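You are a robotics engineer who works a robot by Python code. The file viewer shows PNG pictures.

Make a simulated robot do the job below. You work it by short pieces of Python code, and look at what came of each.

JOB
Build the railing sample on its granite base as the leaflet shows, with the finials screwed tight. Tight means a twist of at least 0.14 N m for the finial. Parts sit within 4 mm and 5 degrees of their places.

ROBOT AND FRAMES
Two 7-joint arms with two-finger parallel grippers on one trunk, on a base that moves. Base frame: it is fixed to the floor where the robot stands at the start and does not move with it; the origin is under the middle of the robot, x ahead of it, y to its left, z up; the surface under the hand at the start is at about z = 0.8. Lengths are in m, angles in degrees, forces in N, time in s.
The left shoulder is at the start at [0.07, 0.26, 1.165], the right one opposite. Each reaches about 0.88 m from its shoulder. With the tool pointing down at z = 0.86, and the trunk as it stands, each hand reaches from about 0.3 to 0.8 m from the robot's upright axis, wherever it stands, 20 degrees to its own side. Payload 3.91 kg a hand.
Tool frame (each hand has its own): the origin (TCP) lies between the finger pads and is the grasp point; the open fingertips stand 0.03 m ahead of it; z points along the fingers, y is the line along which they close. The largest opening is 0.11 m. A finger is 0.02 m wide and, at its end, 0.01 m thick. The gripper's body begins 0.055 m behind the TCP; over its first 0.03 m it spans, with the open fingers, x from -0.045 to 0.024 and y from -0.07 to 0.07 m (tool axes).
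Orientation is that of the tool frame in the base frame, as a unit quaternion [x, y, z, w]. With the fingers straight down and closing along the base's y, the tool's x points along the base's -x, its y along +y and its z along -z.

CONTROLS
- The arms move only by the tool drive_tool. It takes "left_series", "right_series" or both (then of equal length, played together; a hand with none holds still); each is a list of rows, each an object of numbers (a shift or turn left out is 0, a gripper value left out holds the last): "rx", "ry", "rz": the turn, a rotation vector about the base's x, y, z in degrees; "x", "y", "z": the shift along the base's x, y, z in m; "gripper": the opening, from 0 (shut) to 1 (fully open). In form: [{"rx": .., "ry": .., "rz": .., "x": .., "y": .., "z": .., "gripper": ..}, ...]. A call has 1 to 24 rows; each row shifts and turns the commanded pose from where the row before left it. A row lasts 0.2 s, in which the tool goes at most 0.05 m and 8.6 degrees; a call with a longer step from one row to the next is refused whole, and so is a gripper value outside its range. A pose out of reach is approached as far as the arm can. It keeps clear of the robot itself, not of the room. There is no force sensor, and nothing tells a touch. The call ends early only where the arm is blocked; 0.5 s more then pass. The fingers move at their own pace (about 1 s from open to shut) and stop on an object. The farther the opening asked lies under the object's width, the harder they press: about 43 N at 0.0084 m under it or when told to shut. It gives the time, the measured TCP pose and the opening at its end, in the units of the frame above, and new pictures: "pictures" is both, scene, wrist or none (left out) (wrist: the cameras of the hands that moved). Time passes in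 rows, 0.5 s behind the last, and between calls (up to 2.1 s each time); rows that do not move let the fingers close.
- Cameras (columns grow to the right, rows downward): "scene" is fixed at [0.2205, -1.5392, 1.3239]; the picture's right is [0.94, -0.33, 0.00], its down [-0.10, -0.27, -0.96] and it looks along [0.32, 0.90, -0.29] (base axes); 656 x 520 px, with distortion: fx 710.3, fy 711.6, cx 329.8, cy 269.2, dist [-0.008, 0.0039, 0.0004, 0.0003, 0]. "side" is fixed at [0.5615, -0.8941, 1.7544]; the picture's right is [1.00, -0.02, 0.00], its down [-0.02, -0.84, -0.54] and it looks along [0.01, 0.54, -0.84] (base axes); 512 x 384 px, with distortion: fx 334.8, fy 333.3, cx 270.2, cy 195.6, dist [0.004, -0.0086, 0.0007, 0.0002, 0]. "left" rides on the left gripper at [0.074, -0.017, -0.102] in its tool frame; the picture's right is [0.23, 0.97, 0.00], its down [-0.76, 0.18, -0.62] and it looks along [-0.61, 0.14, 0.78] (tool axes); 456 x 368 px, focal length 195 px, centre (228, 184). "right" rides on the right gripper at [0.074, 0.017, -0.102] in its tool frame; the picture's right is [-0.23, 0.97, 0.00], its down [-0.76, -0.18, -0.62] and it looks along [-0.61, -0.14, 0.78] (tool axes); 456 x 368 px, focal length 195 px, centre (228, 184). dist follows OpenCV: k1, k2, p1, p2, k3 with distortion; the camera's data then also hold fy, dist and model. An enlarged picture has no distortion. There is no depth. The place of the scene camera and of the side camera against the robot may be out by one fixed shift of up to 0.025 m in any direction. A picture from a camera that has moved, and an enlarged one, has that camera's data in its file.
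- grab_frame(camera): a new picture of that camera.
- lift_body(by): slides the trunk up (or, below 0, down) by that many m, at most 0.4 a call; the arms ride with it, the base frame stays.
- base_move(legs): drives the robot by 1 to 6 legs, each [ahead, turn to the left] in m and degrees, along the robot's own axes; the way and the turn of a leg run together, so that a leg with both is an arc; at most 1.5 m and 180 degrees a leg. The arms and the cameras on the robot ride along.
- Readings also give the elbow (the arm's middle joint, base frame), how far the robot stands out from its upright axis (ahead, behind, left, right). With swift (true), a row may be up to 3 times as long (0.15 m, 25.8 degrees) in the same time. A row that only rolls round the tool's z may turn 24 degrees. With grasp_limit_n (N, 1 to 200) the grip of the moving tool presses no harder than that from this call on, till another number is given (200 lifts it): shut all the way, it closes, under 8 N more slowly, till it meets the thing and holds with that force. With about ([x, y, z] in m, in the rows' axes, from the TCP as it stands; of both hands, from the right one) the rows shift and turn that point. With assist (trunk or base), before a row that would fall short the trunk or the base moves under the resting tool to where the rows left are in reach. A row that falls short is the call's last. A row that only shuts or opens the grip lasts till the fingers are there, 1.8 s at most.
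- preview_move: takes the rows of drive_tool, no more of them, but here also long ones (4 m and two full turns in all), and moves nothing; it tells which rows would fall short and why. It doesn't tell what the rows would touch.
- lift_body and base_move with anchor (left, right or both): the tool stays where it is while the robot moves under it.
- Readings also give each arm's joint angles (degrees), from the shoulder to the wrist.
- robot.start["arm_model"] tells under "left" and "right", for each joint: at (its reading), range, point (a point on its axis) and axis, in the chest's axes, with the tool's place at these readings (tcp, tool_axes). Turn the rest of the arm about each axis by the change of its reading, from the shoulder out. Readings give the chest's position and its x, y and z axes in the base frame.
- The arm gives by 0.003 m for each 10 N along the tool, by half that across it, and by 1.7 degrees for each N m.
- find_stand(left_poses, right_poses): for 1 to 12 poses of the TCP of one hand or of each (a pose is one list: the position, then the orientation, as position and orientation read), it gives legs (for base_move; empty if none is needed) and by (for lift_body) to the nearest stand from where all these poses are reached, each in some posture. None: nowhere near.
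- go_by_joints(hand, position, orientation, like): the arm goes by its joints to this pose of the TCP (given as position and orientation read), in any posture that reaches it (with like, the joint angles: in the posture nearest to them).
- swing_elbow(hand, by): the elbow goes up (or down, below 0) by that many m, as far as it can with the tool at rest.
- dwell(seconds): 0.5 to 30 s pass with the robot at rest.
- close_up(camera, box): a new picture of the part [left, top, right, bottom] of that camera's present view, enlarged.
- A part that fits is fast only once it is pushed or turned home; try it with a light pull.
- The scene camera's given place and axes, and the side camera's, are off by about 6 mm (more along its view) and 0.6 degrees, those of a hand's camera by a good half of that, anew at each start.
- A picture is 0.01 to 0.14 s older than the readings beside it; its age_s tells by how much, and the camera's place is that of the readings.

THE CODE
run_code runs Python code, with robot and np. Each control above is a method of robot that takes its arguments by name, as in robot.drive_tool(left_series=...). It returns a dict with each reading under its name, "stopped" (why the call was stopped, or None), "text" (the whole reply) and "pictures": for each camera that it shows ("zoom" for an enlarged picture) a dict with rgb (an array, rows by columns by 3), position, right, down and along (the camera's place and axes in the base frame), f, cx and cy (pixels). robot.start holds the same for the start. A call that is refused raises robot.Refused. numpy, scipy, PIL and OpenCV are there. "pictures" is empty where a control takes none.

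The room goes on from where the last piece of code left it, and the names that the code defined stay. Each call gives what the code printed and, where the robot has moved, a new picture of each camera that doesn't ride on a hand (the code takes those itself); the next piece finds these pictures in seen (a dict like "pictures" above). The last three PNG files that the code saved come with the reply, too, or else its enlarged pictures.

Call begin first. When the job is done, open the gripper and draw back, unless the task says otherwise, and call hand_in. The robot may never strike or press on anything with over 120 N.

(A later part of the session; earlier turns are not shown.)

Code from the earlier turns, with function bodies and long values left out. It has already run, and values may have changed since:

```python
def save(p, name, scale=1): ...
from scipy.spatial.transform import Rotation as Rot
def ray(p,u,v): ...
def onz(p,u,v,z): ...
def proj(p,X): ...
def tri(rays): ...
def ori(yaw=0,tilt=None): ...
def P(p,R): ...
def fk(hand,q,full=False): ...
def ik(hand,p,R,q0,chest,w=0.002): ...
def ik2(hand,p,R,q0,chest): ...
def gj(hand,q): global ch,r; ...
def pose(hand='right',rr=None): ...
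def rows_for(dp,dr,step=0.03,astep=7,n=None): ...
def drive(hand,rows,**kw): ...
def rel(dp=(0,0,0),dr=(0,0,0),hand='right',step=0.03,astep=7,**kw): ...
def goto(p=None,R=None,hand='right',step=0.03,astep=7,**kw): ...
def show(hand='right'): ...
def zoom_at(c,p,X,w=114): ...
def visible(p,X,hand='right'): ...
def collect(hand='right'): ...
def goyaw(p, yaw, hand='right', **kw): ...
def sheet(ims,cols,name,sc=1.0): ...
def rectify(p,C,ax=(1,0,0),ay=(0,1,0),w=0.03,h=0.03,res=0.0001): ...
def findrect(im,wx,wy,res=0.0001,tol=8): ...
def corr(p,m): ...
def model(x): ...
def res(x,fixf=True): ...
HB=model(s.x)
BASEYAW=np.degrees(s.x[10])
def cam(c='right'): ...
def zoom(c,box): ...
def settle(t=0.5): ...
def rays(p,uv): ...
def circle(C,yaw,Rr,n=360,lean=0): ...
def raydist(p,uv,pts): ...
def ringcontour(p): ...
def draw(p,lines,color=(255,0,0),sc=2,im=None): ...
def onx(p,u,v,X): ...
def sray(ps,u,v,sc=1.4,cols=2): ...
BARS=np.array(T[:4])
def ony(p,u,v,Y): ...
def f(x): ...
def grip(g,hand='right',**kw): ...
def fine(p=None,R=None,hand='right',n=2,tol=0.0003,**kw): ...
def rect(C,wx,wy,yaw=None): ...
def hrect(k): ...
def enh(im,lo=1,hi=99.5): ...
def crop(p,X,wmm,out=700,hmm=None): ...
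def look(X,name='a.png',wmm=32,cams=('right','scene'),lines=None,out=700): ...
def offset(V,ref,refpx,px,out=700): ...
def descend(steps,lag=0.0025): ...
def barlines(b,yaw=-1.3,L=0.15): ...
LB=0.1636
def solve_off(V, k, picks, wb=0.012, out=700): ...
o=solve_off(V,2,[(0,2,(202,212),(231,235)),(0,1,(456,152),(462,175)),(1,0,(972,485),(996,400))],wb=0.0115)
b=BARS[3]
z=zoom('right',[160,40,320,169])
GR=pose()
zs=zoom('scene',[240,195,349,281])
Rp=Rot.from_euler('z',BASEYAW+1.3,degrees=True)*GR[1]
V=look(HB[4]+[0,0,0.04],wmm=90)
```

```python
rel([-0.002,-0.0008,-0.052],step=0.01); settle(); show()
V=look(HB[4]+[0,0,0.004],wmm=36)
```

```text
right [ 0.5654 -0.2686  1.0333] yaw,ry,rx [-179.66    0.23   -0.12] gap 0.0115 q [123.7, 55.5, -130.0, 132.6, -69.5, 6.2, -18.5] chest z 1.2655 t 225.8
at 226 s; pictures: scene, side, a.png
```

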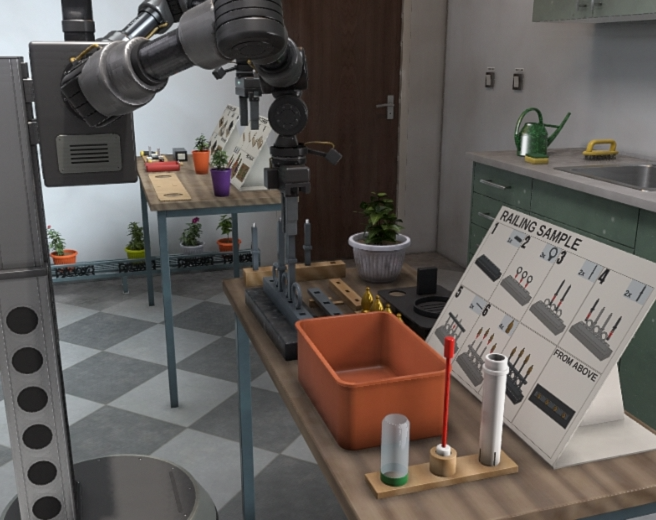

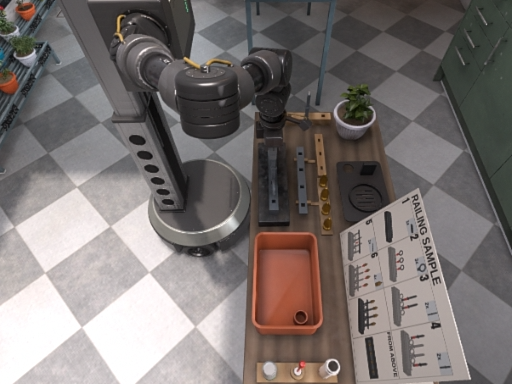

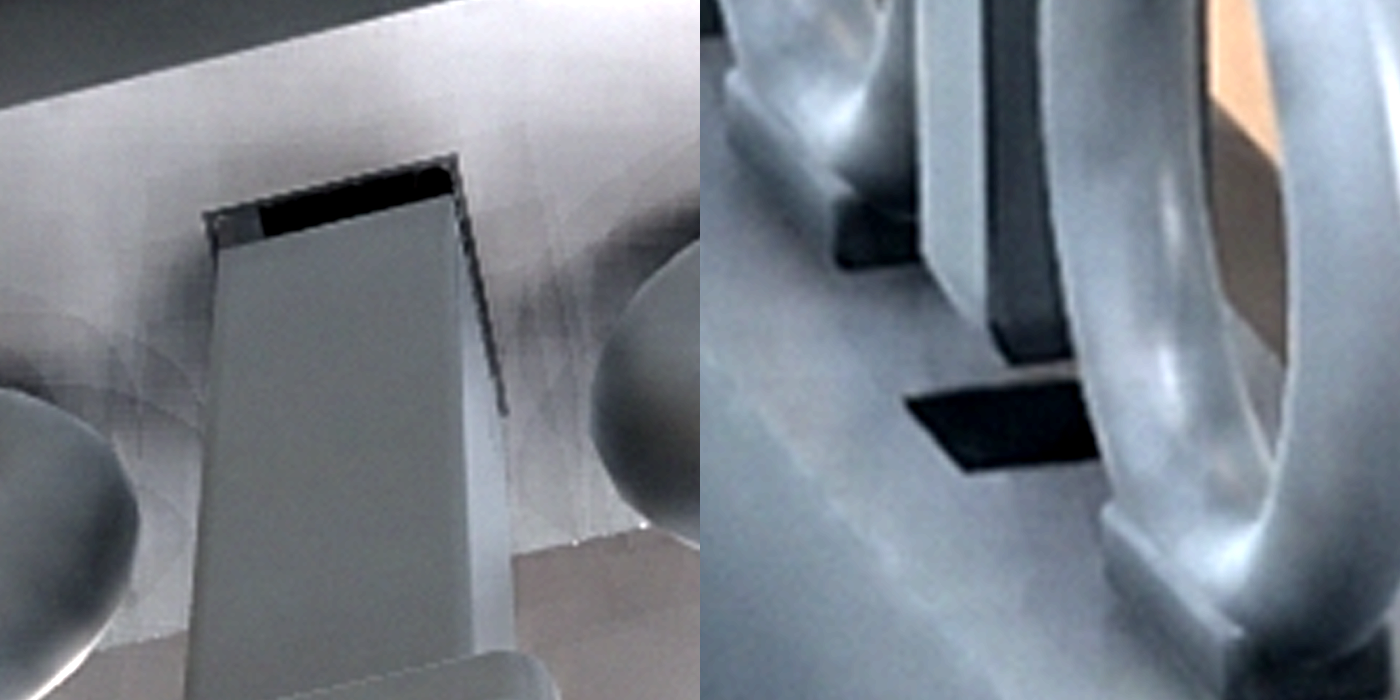

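```python
o=solve_off(V,4,[(0,2,(202,213),(219,251)),(0,1,(458,153),(452,193)),(1,0,(966,474),(989,322))],wb=0.0115)
rel([-o[0]/1000,-o[1]/1000,(4-o[2])/1000],step=0.003)
lag=descend([0.006,0.006,0.008,0.008,0.004,0.002,0.002,0.002,0.002],lag=0.003)
V=look(HB[4]+[0,0,0.03],wmm=90)
```

```text
[ 0.8035 -0.3782  7.9843] [-2.  -1.1  1.9  1.6  0.5  0.2]
[ 0.5636 -0.2686  1.024 ] lag 0.9
[ 0.565  -0.2686  1.0187] lag 1.6
[ 0.5646 -0.2684  1.0092] lag 0.1
[ 0.5644 -0.2687  1.0021] lag 1.0
[ 0.5637 -0.2681  0.9979] lag 0.8
[ 0.5647 -0.2676  0.998 ] lag 2.9
[ 0.5647 -0.2673  0.9979] lag 4.8
at 233 s; pictures: scene, side, a.png
```

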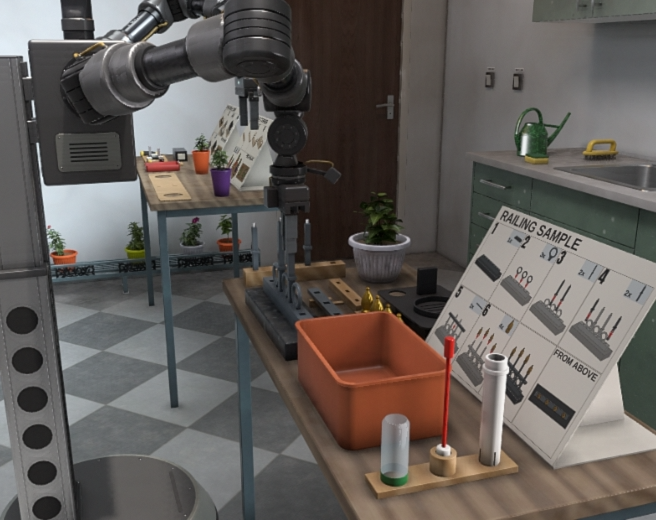

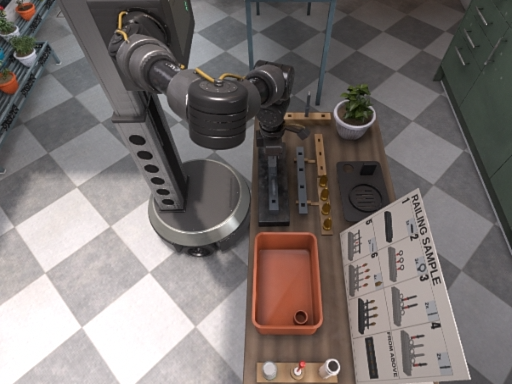

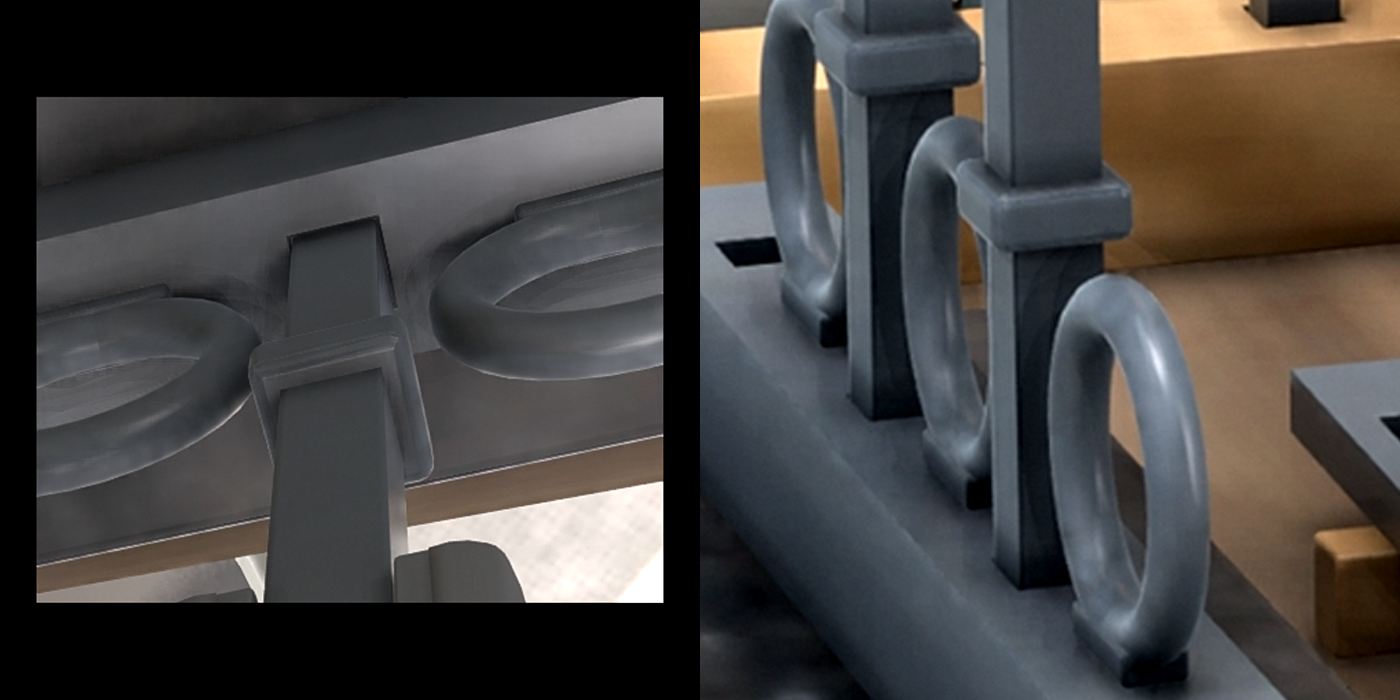

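```python
rel([0,0,0.004]); grip(0.3); rel([0,0,0.075],step=0.02)
b=BARS[0]
goto([0.63,-0.12,1.08],ori(178.7)); goto(b+[0,0,0.08],ori(178.7)); fine(b+[0,0,0.04],ori(178.7),n=1); settle(); show()
z=zoom('right',[160,40,320,169]); zs=zoom('scene',[200,170,320,265])
sheet([draw(z,barlines(b,L=0.1147),sc=1.5),zs],2,'a.png')
```

```text
right [0.5761 0.0678 0.9863] yaw,ry,rx [178.85   0.34   0.  ] gap 0.0328 q [105.9, 1.2, -112.8, 116.0, -63.0, 5.2, 24.0] chest z 1.2632 t 241.1
at 241 s; pictures: scene, side, a.png
```

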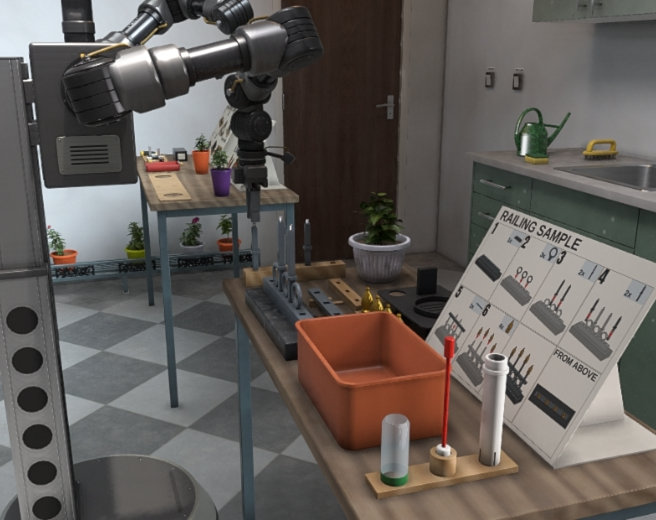

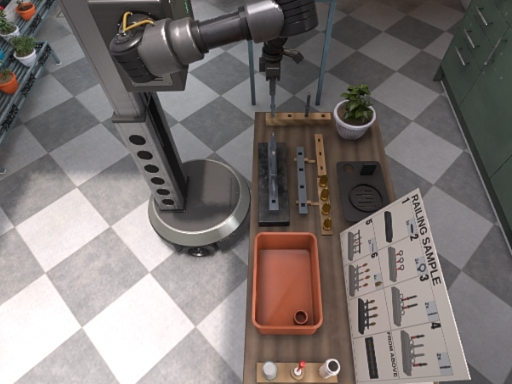

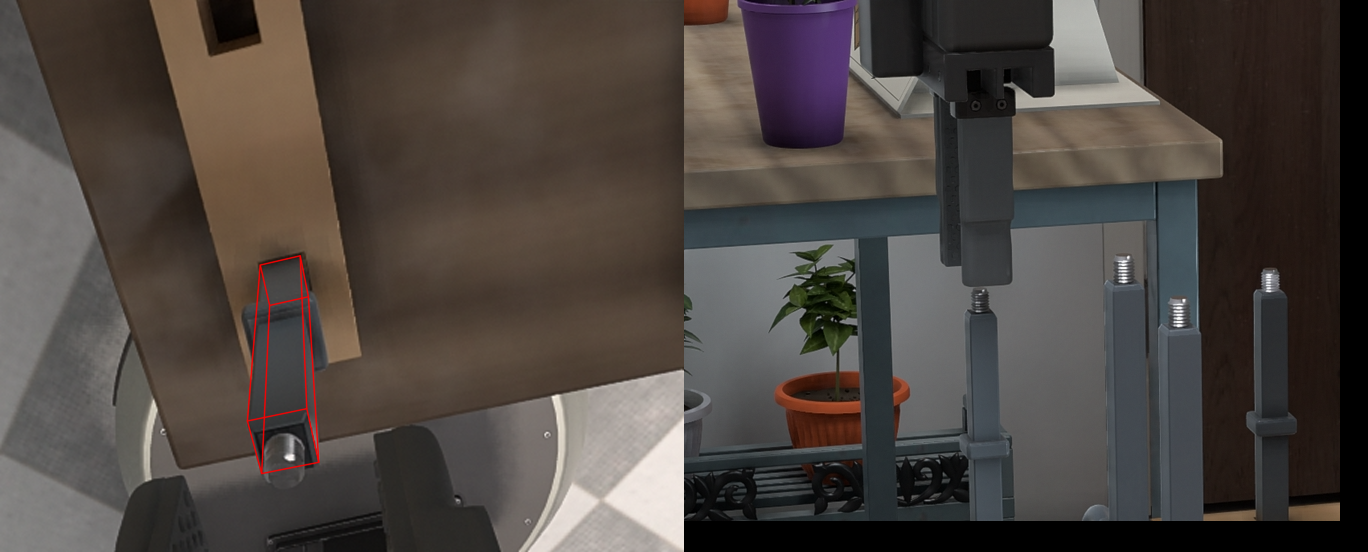

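```python
rel([0,0.0003,-0.045],step=0.015); show()
print(grip(0.0,grasp_limit_n=42)); settle(); show(); GR=pose(); LS=GR[0][2]-0.799
rel([0,0,0.04],step=0.005); rel([0,0,0.03],step=0.015)
Rp=Rot.from_euler('z',BASEYAW+1.3,degrees=True)*GR[1]
goto(HB[0]+[0,0.03,LS+0.062],Rp); fine(HB[0]+[0,0,LS+0.058],Rp,n=1); rel([0,0,-0.052],step=0.01); settle(); show()
V=look(HB[0]+[0,0,0.004],wmm=36)
```

```text
right [0.5751 0.0668 0.9414] yaw,ry,rx [178.85   0.46   0.  ] gap 0.0328 q [100.5, 0.2, -116.0, 113.4, -61.9, 0.1, 22.0] chest z 1.2632 t 242.4
0.0114
right [0.5748 0.0688 0.9422] yaw,ry,rx [178.74   0.34   0.  ] gap 0.0114 q [100.4, 0.1, -116.0, 113.4, -62.0, 0.0, 22.1] chest z 1.2632 t 243.7
right [ 0.569  -0.1237  1.0171] yaw,ry,rx [-179.31    0.46    0.23] gap 0.0114 q [112.0, 32.4, -117.8, 134.7, -66.0, 3.0, 7.8] chest z 1.2651 t 252.2
at 252 s; pictures: scene, side, a.png
```

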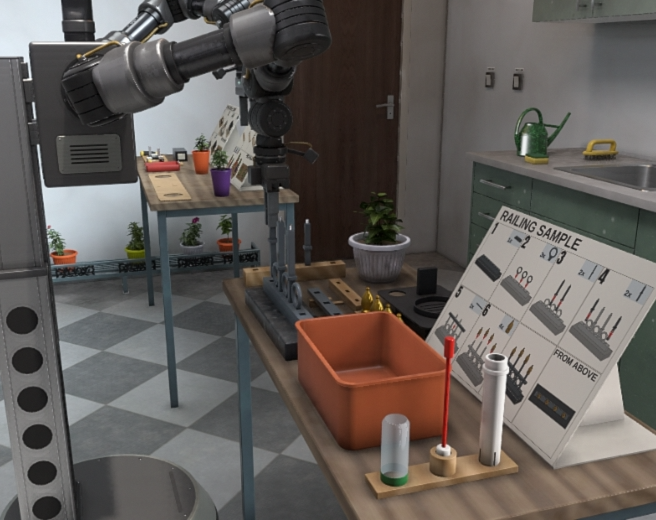

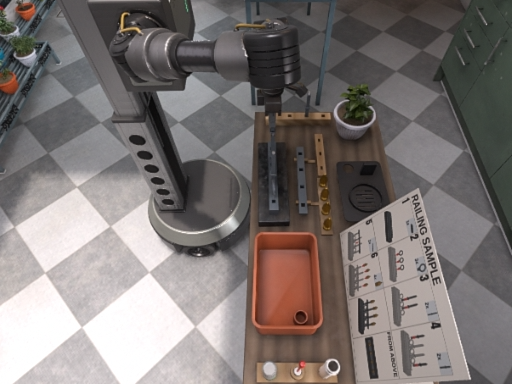

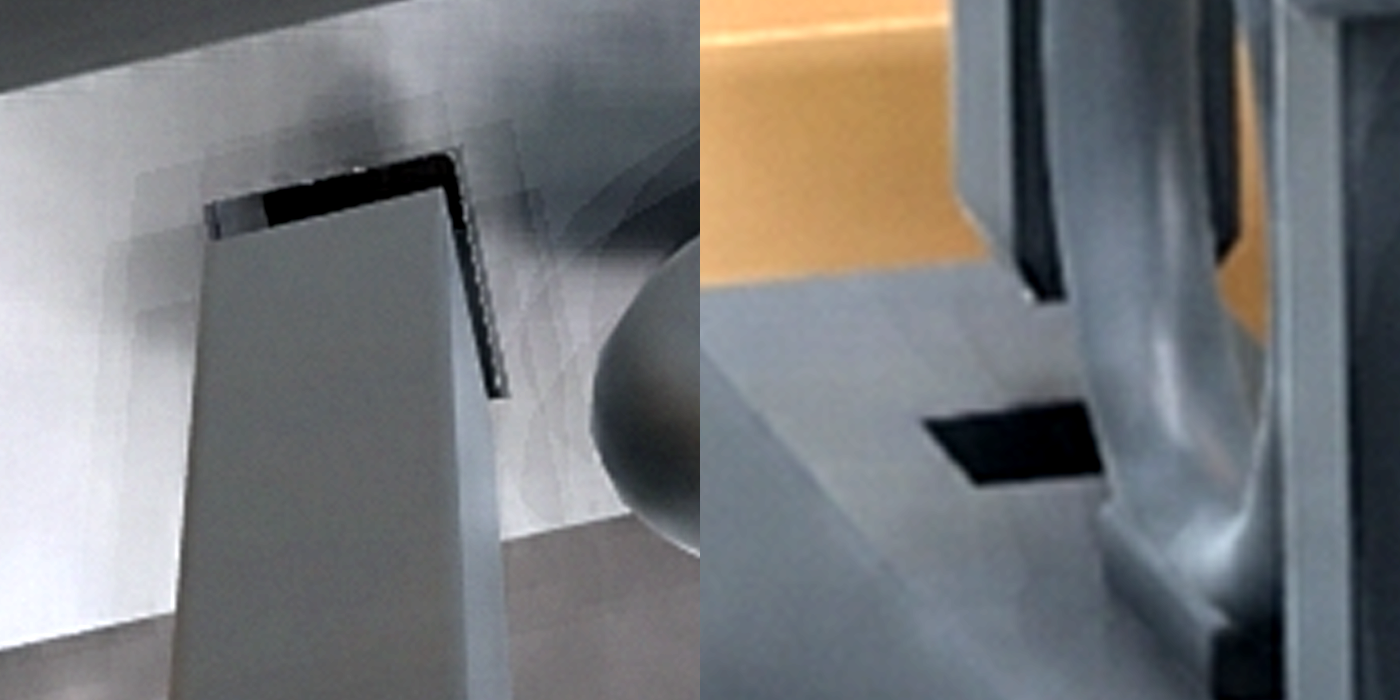

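```python
o=solve_off(V,0,[(0,2,(203,203),(206,244)),(0,1,(463,145),(442,187)),(1,0,(977,488),(1015,260))],wb=0.0115)
rel([-o[0]/1000,-o[1]/1000,(4.5-o[2])/1000],step=0.003); settle(); show()
V=look(HB[0]+[0,0,0.004],wmm=36)
```

```text
[ 2.0455  0.1048 11.6779] [-4.6  0.6  3.9  3.4  4.1  1.4]
right [ 0.5672 -0.1249  1.0101] yaw,ry,rx [-179.31    0.46    0.23] gap 0.0114 q [110.9, 32.3, -118.1, 134.7, -65.9, 1.7, 7.8] chest z 1.2651 t 253.6
at 254 s; pictures: scene, side, a.png
```

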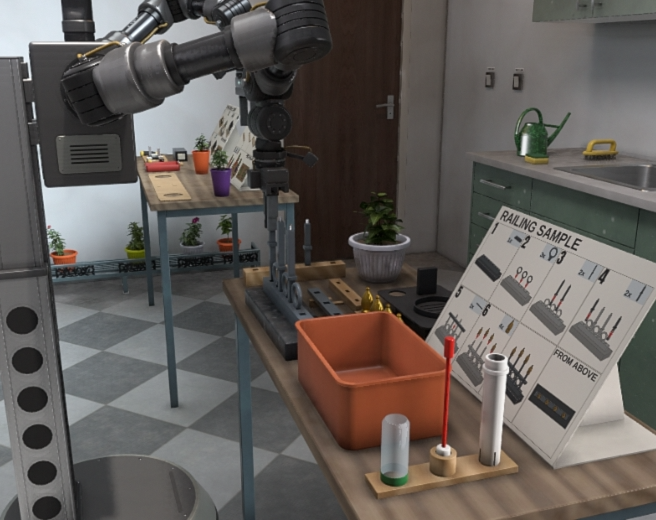

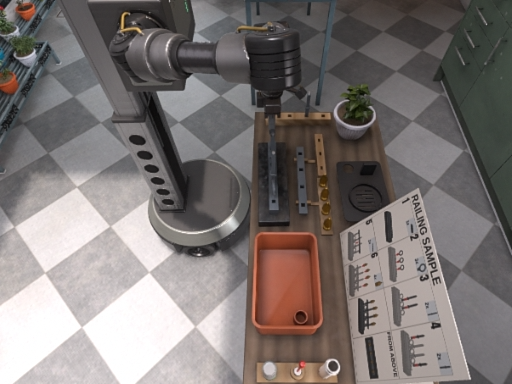

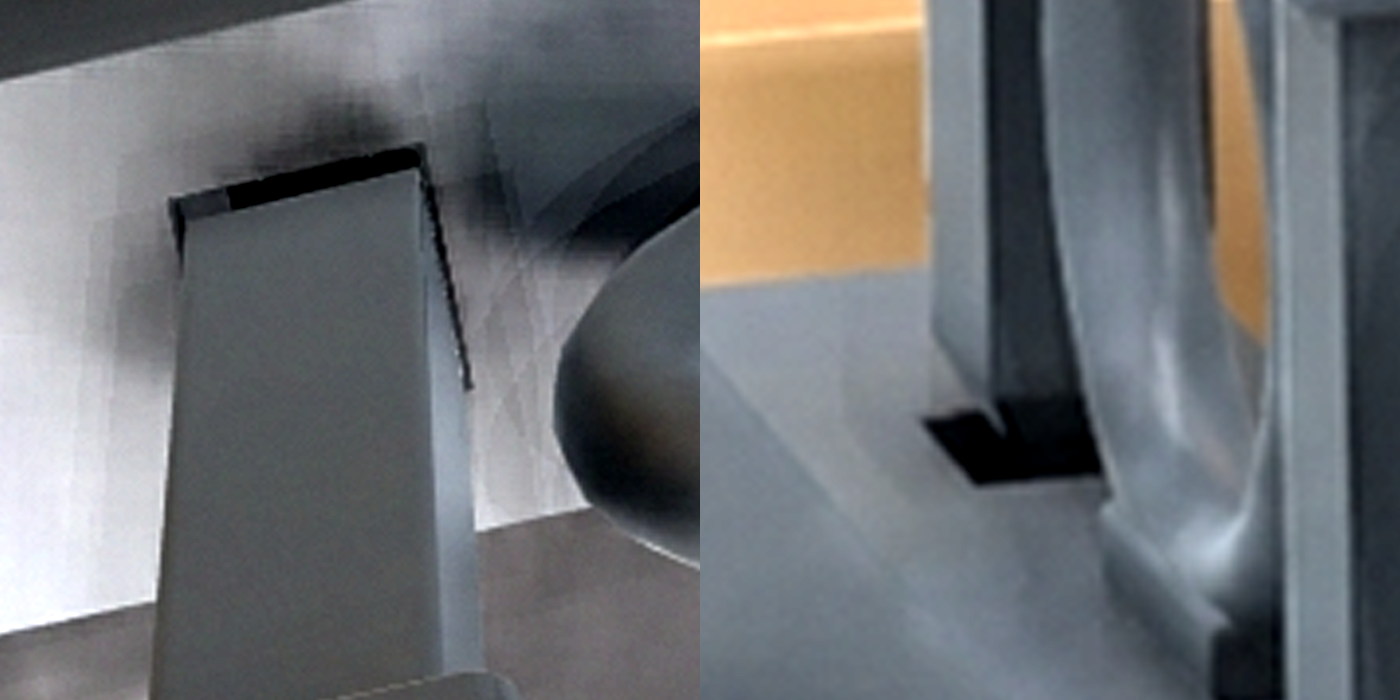

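```python
o=solve_off(V,0,[(0,2,(167,199),(186,223)),(0,1,(426,141),(418,167)),(1,0,(977,488),(994,401))],wb=0.0115)
rel([-o[0]/1000,-o[1]/1000,0],step=0.003)
lag=descend([0.006,0.006,0.008,0.008,0.005,0.002,0.002,0.002,0.002],lag=0.003)
V=look(HB[0]+[0,0,0.03],wmm=90)
```

```text
[ 0.6027 -0.2797  4.3872] [-3.  -0.1  2.5  2.9  2.9  1. ]
[ 0.5654 -0.1238  1.0041] lag 0.6
[ 0.5668 -0.1245  0.9987] lag 1.2
[ 0.5668 -0.1246  0.9893] lag -0.2
[ 0.5656 -0.1239  0.9817] lag 0.2
[ 0.5678 -0.1252  0.9778] lag 1.3
[ 0.5674 -0.1249  0.9778] lag 3.3
at 260 s; pictures: scene, side, a.png
```

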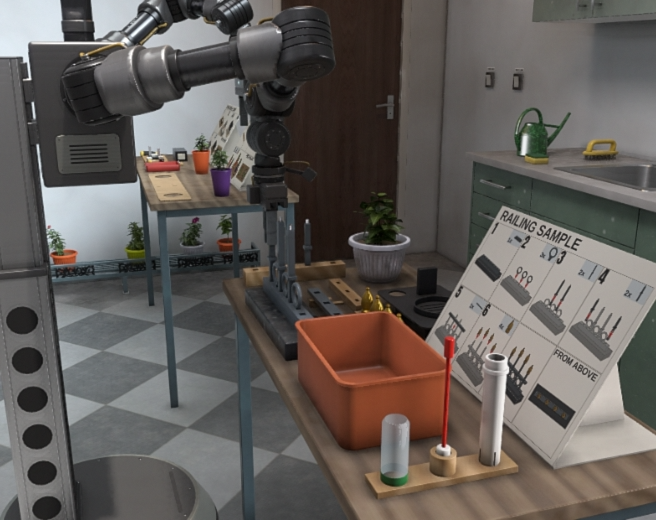

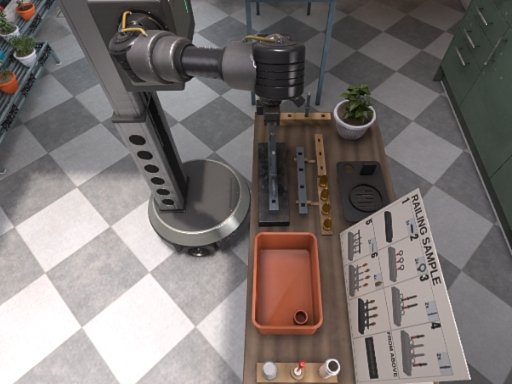

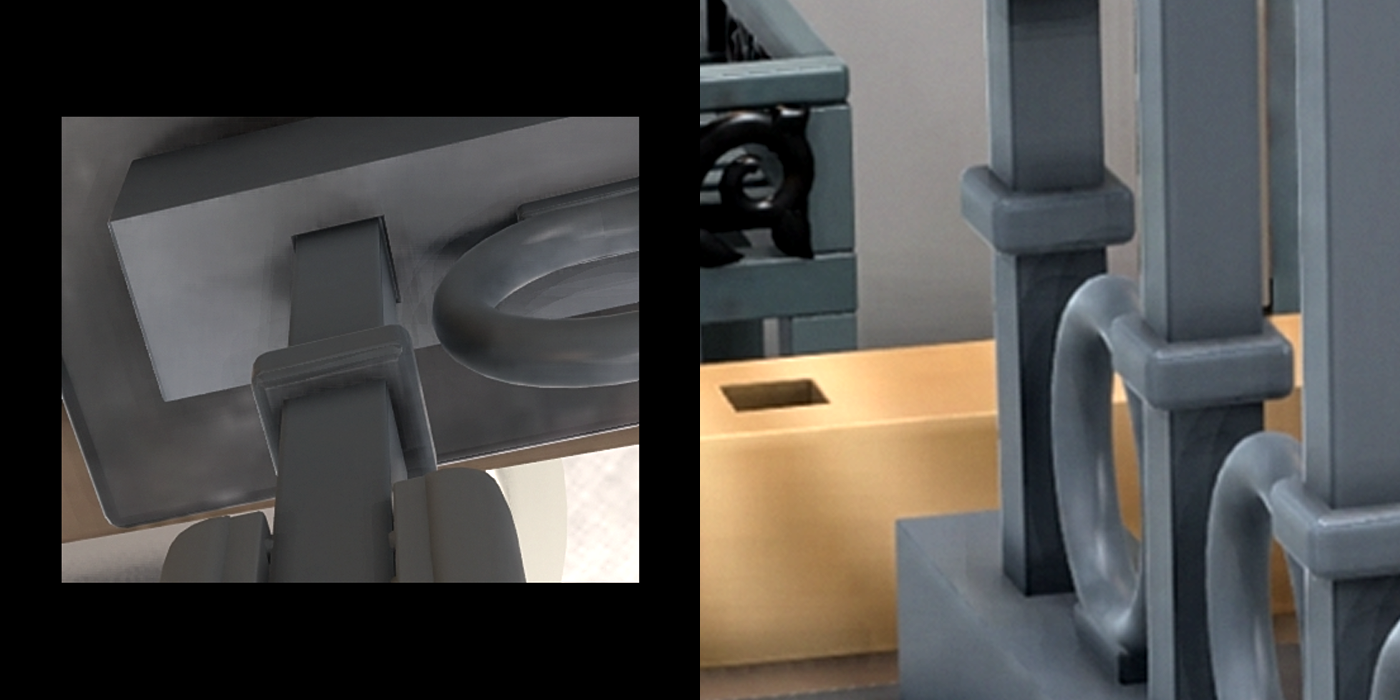

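```python
rel([0,0,0.003]); grip(0.3); rel([0,0,0.065],step=0.02)
b=BARS[2]
goto([0.65,-0.02,1.045],ori(178.7)); goto(b+[0,0,0.07],ori(178.7)); fine(b+[0,-0.0005,0.04],ori(178.7),n=1); settle(); show()
z=zoom('right',[160,40,320,169])
rel([0,0,-0.046],step=0.015); show()
print(grip(0.0,grasp_limit_n=42)); settle(); show(); GR=pose(); LS=GR[0][2]-0.799
rel([0,0,0.04],step=0.005); settle(); zs=zoom('scene',[240,195,349,281])
sheet([draw(z,barlines(b,L=0.1147),sc=1.5),zs],2,'b.png')
rel([0,0,0.03],step=0.015)
Rp=Rot.from_euler('z',BASEYAW+1.3,degrees=True)*GR[1]
goto([0.68,-0.02,1.075],Rp); goto([0.65,-0.345,1.075],Rp)
goto(HB[6]+[0,-0.004,LS+0.062],Rp); fine(HB[6]+[-0.001,0,LS+0.058],Rp,n=1); rel([0,0,-0.052],step=0.01); settle(); show()
V=look(HB[6]+[0,0,0.004],wmm=36)
```

```text
right [0.7059 0.0668 0.9875] yaw,ry,rx [178.4   -0.     0.23] gap 0.0327 q [103.8, 0.7, -116.5, 87.0, -64.1, 15.2, -1.7] chest z 1.2649 t 267.5
right [0.7061 0.0661 0.9418] yaw,ry,rx [178.4   -0.     0.23] gap 0.0327 q [99.6, -0.5, -120.2, 85.0, -60.4, 12.2, -2.2] chest z 1.2647 t 268.7
0.0114
right [0.7062 0.0657 0.9417] yaw,ry,rx [178.4    0.11   0.  ] gap 0.0114 q [99.6, -0.6, -120.3, 84.8, -60.6, 12.2, -2.2] chest z 1.2647 t 269.7
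right [ 0.5665 -0.339   1.0171] yaw,ry,rx [-179.89    0.      0.34] gap 0.0114 q [124.5, 65.8, -132.5, 125.2, -73.7, 5.1, -35.0] chest z 1.265 t 283.0
at 283 s; pictures: scene, side, b.png, a.png
```

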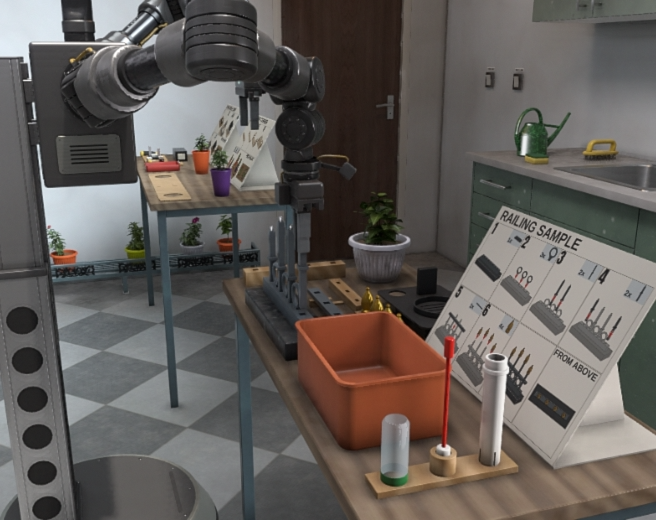

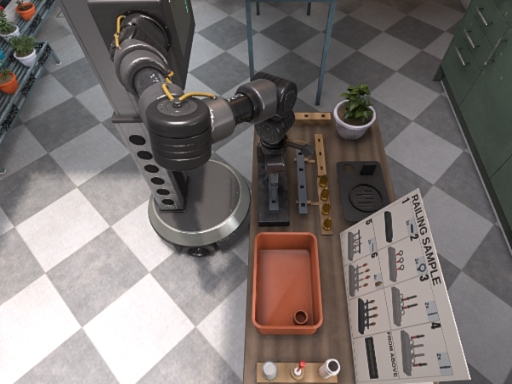

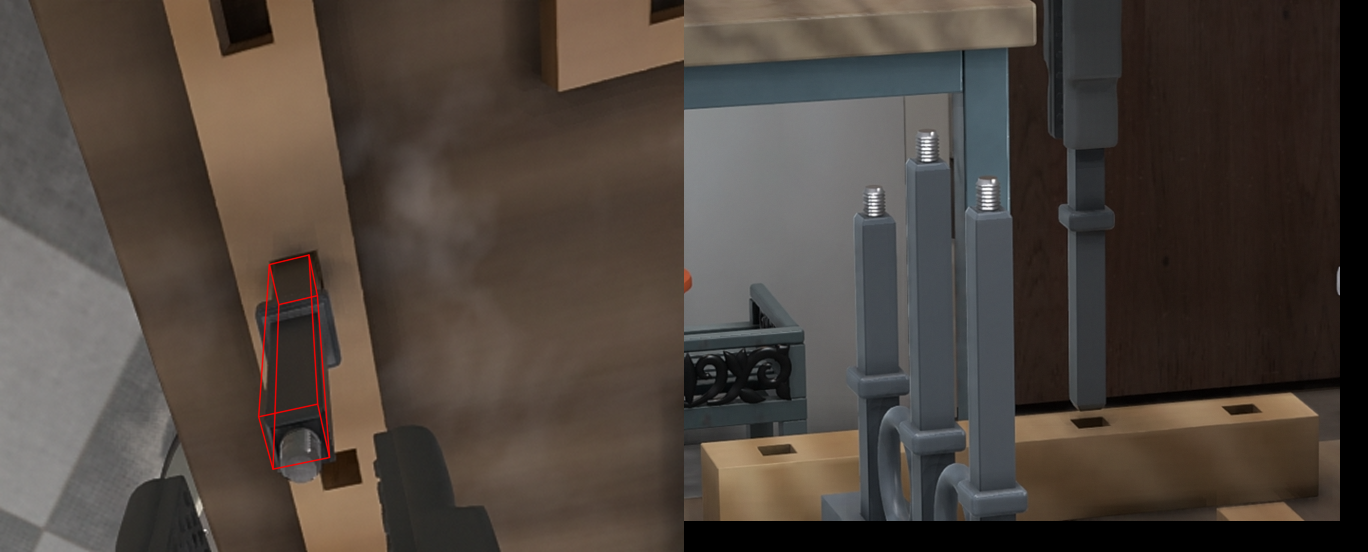

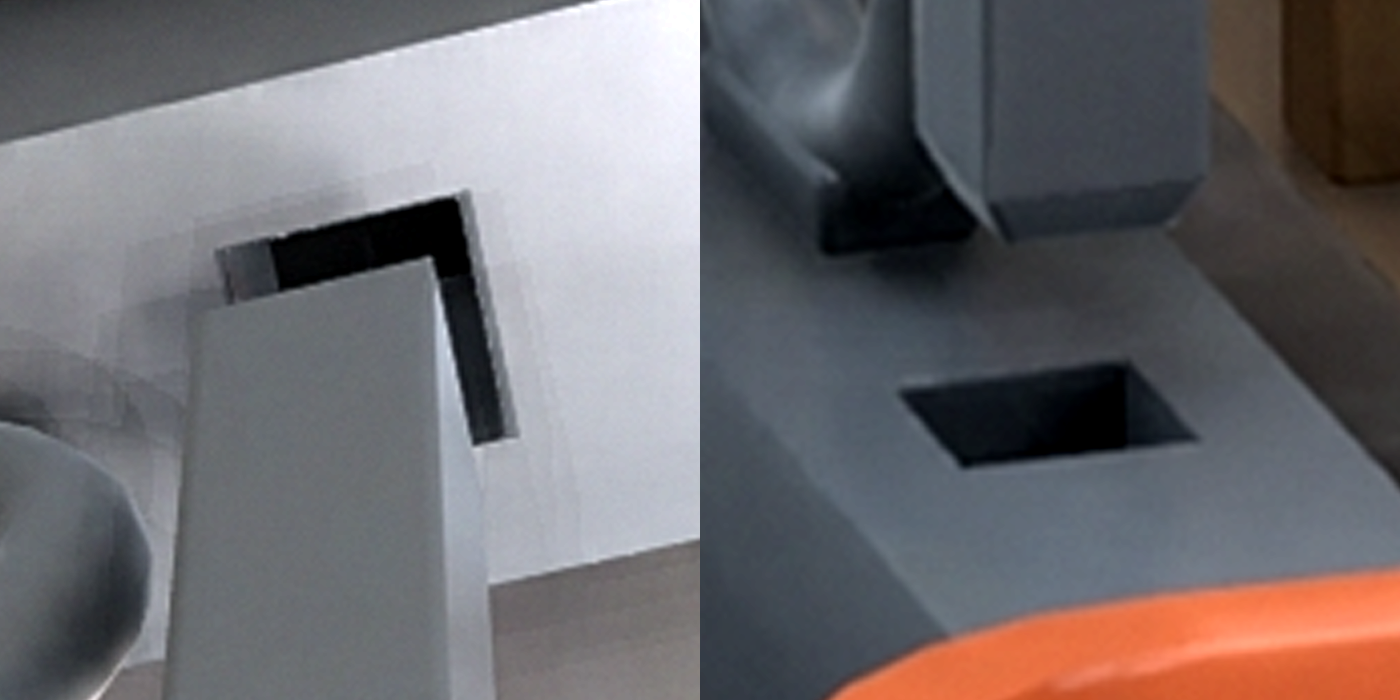

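```python
o=solve_off(V,6,[(0,2,(215,250),(196,314)),(0,1,(470,187),(431,256)),(1,0,(962,470),(990,206)),(1,1,(1204,440),(1207,178))],wb=0.0115)
rel([-o[0]/1000,-o[1]/1000,(4.5-o[2])/1000],step=0.003); settle(); show()
V=look(HB[6]+[0,0,0.004],wmm=36)
```

```text
[ 1.5576  1.2133 13.5065] [-2.9  1.   2.6 -0.1 -0.1 -0.6  1.   1.1]
right [ 0.5652 -0.34    1.0082] yaw,ry,rx [-179.89    0.      0.34] gap 0.0114 q [123.0, 66.2, -132.8, 125.1, -72.8, 3.7, -35.4] chest z 1.265 t 284.6
at 285 s; pictures: scene, side, a.png
```

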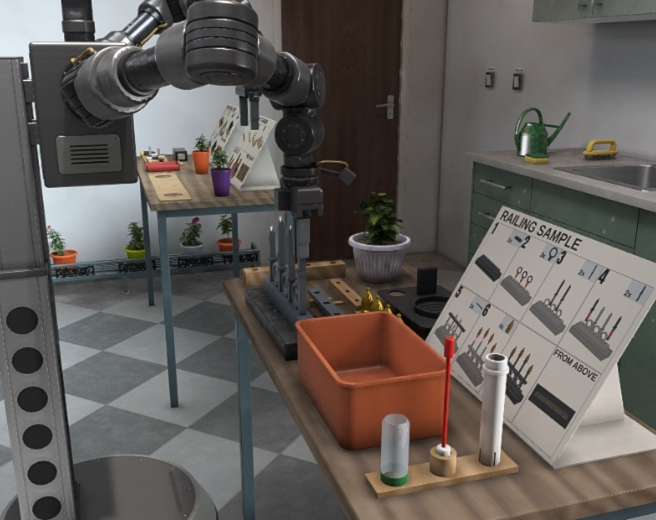

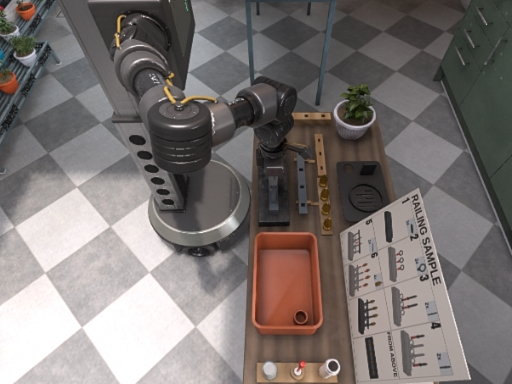

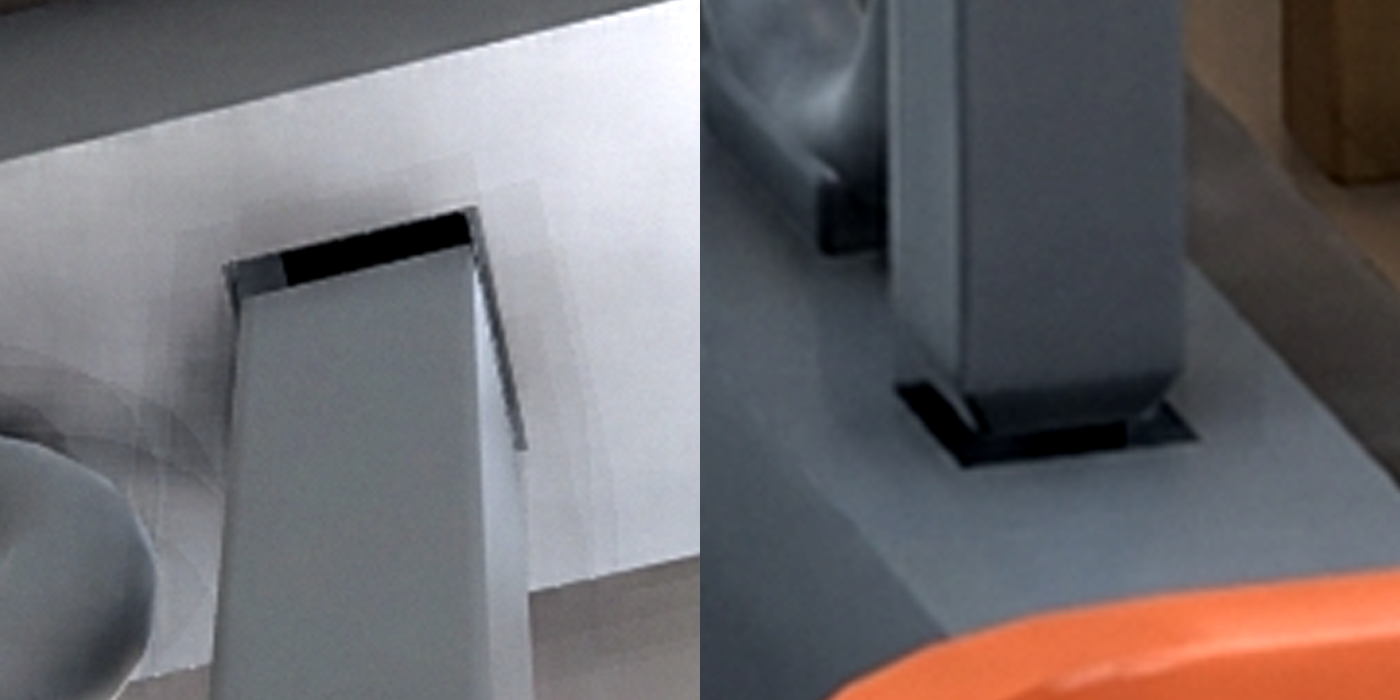

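```python
o=solve_off(V,6,[(0,2,(222,264),(242,299)),(0,1,(475,206),(472,243)),(1,0,(962,470),(967,395)),(1,1,(1204,440),(1184,368))],wb=0.0115)
rel([-o[0]/1000,-o[1]/1000,0],step=0.003)
lag=descend([0.006,0.006,0.008,0.008,0.004,0.002,0.002,0.002,0.002],lag=0.003)
V=look(HB[6]+[0,0,0.03],wmm=90)
```

```text
[-0.1657 -0.2815  3.8856] [-0.7 -0.3  0.1  3.3  1.1  0.4  2.1  0.6]
[ 0.5665 -0.3399  1.0032] lag 1.3
[ 0.5641 -0.3389  0.9944] lag -1.5
[ 0.5663 -0.3404  0.9884] lag 0.5
[ 0.565  -0.3401  0.9795] lag -0.4
[ 0.5648 -0.34    0.9774] lag 1.5
[ 0.5647 -0.3397  0.9774] lag 3.5
at 291 s; pictures: scene, side, a.png
```

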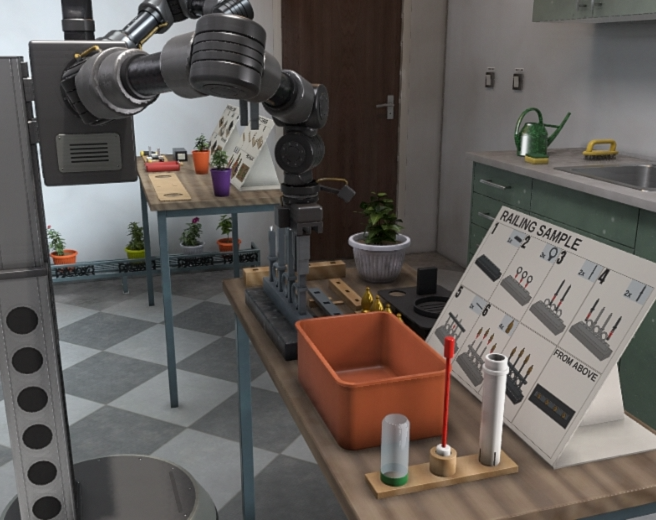

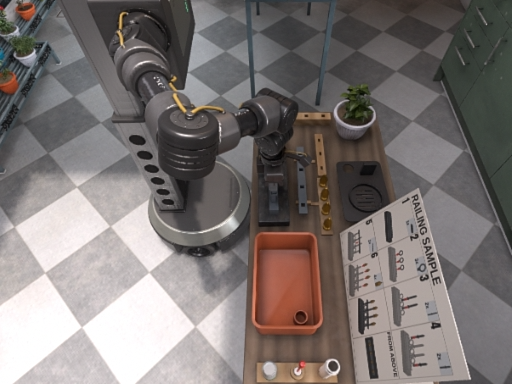

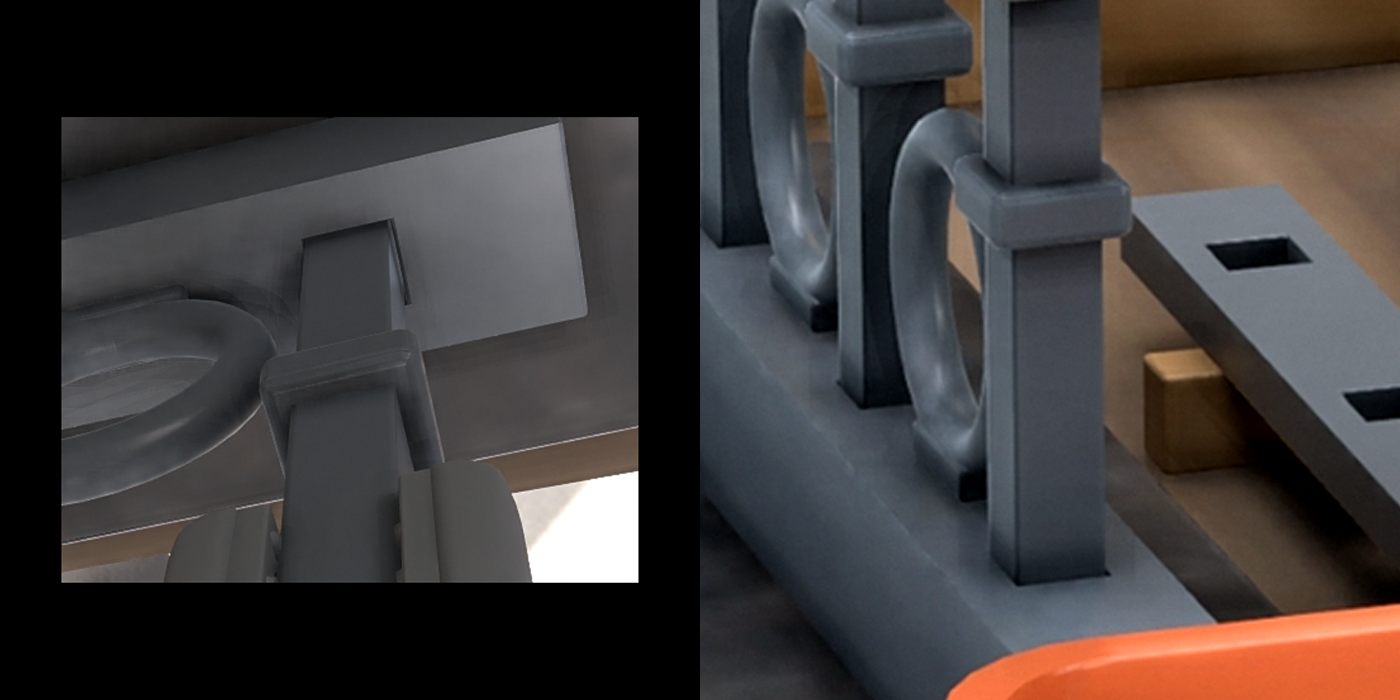

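```python
rel([0,0,0.003]); grip(0.3); rel([0,0,0.075],step=0.02); goto([0.60,-0.30,1.09],ori(180)); grip(1.0)
goto([0.585,-0.232,1.085],ori(190)); settle(); show()
TOP0=np.array([HB[k]+[0,0,(0.1160 if k in (0,6) else 0.1515)] for k in (0,2,4,6)])
C1=cam(); C1z=[zoom_at('right',C1,t,w=76) for t in TOP0]
St=zoom('scene',[235,185,344,271])
sheet([draw(z,barlines(t,BASEYAW,L=t[2]-0.9175),sc=1.4) for z,t in zip(C1z,TOP0)],2,'a.png')
save(draw(St,sum([barlines(t,BASEYAW,L=t[2]-0.9175) for t in TOP0],[]),sc=2),'b.png')
goto([0.67,-0.232,1.06],ori(190)); goto([0.685,-0.232,0.93],ori(190)); settle(); show()
C2=cam(); save(C2,'c.png',2)
```

```text
right [ 0.5873 -0.2336  1.0838] yaw,ry,rx [-169.9     0.02    0.23] gap 0.1098 q [125.9, 50.1, -122.2, 130.8, -72.6, 14.6, -23.4] chest z 1.2665 t 297.1
right [ 0.6853 -0.2315  0.9315] yaw,ry,rx [-169.9    -0.14   -0.33] gap 0.1098 q [101.8, 40.4, -125.0, 102.8, -61.8, 2.6, -39.6] chest z 1.2637 t 300.3
at 300 s; pictures: scene, side, a.png, b.png, c.png
```

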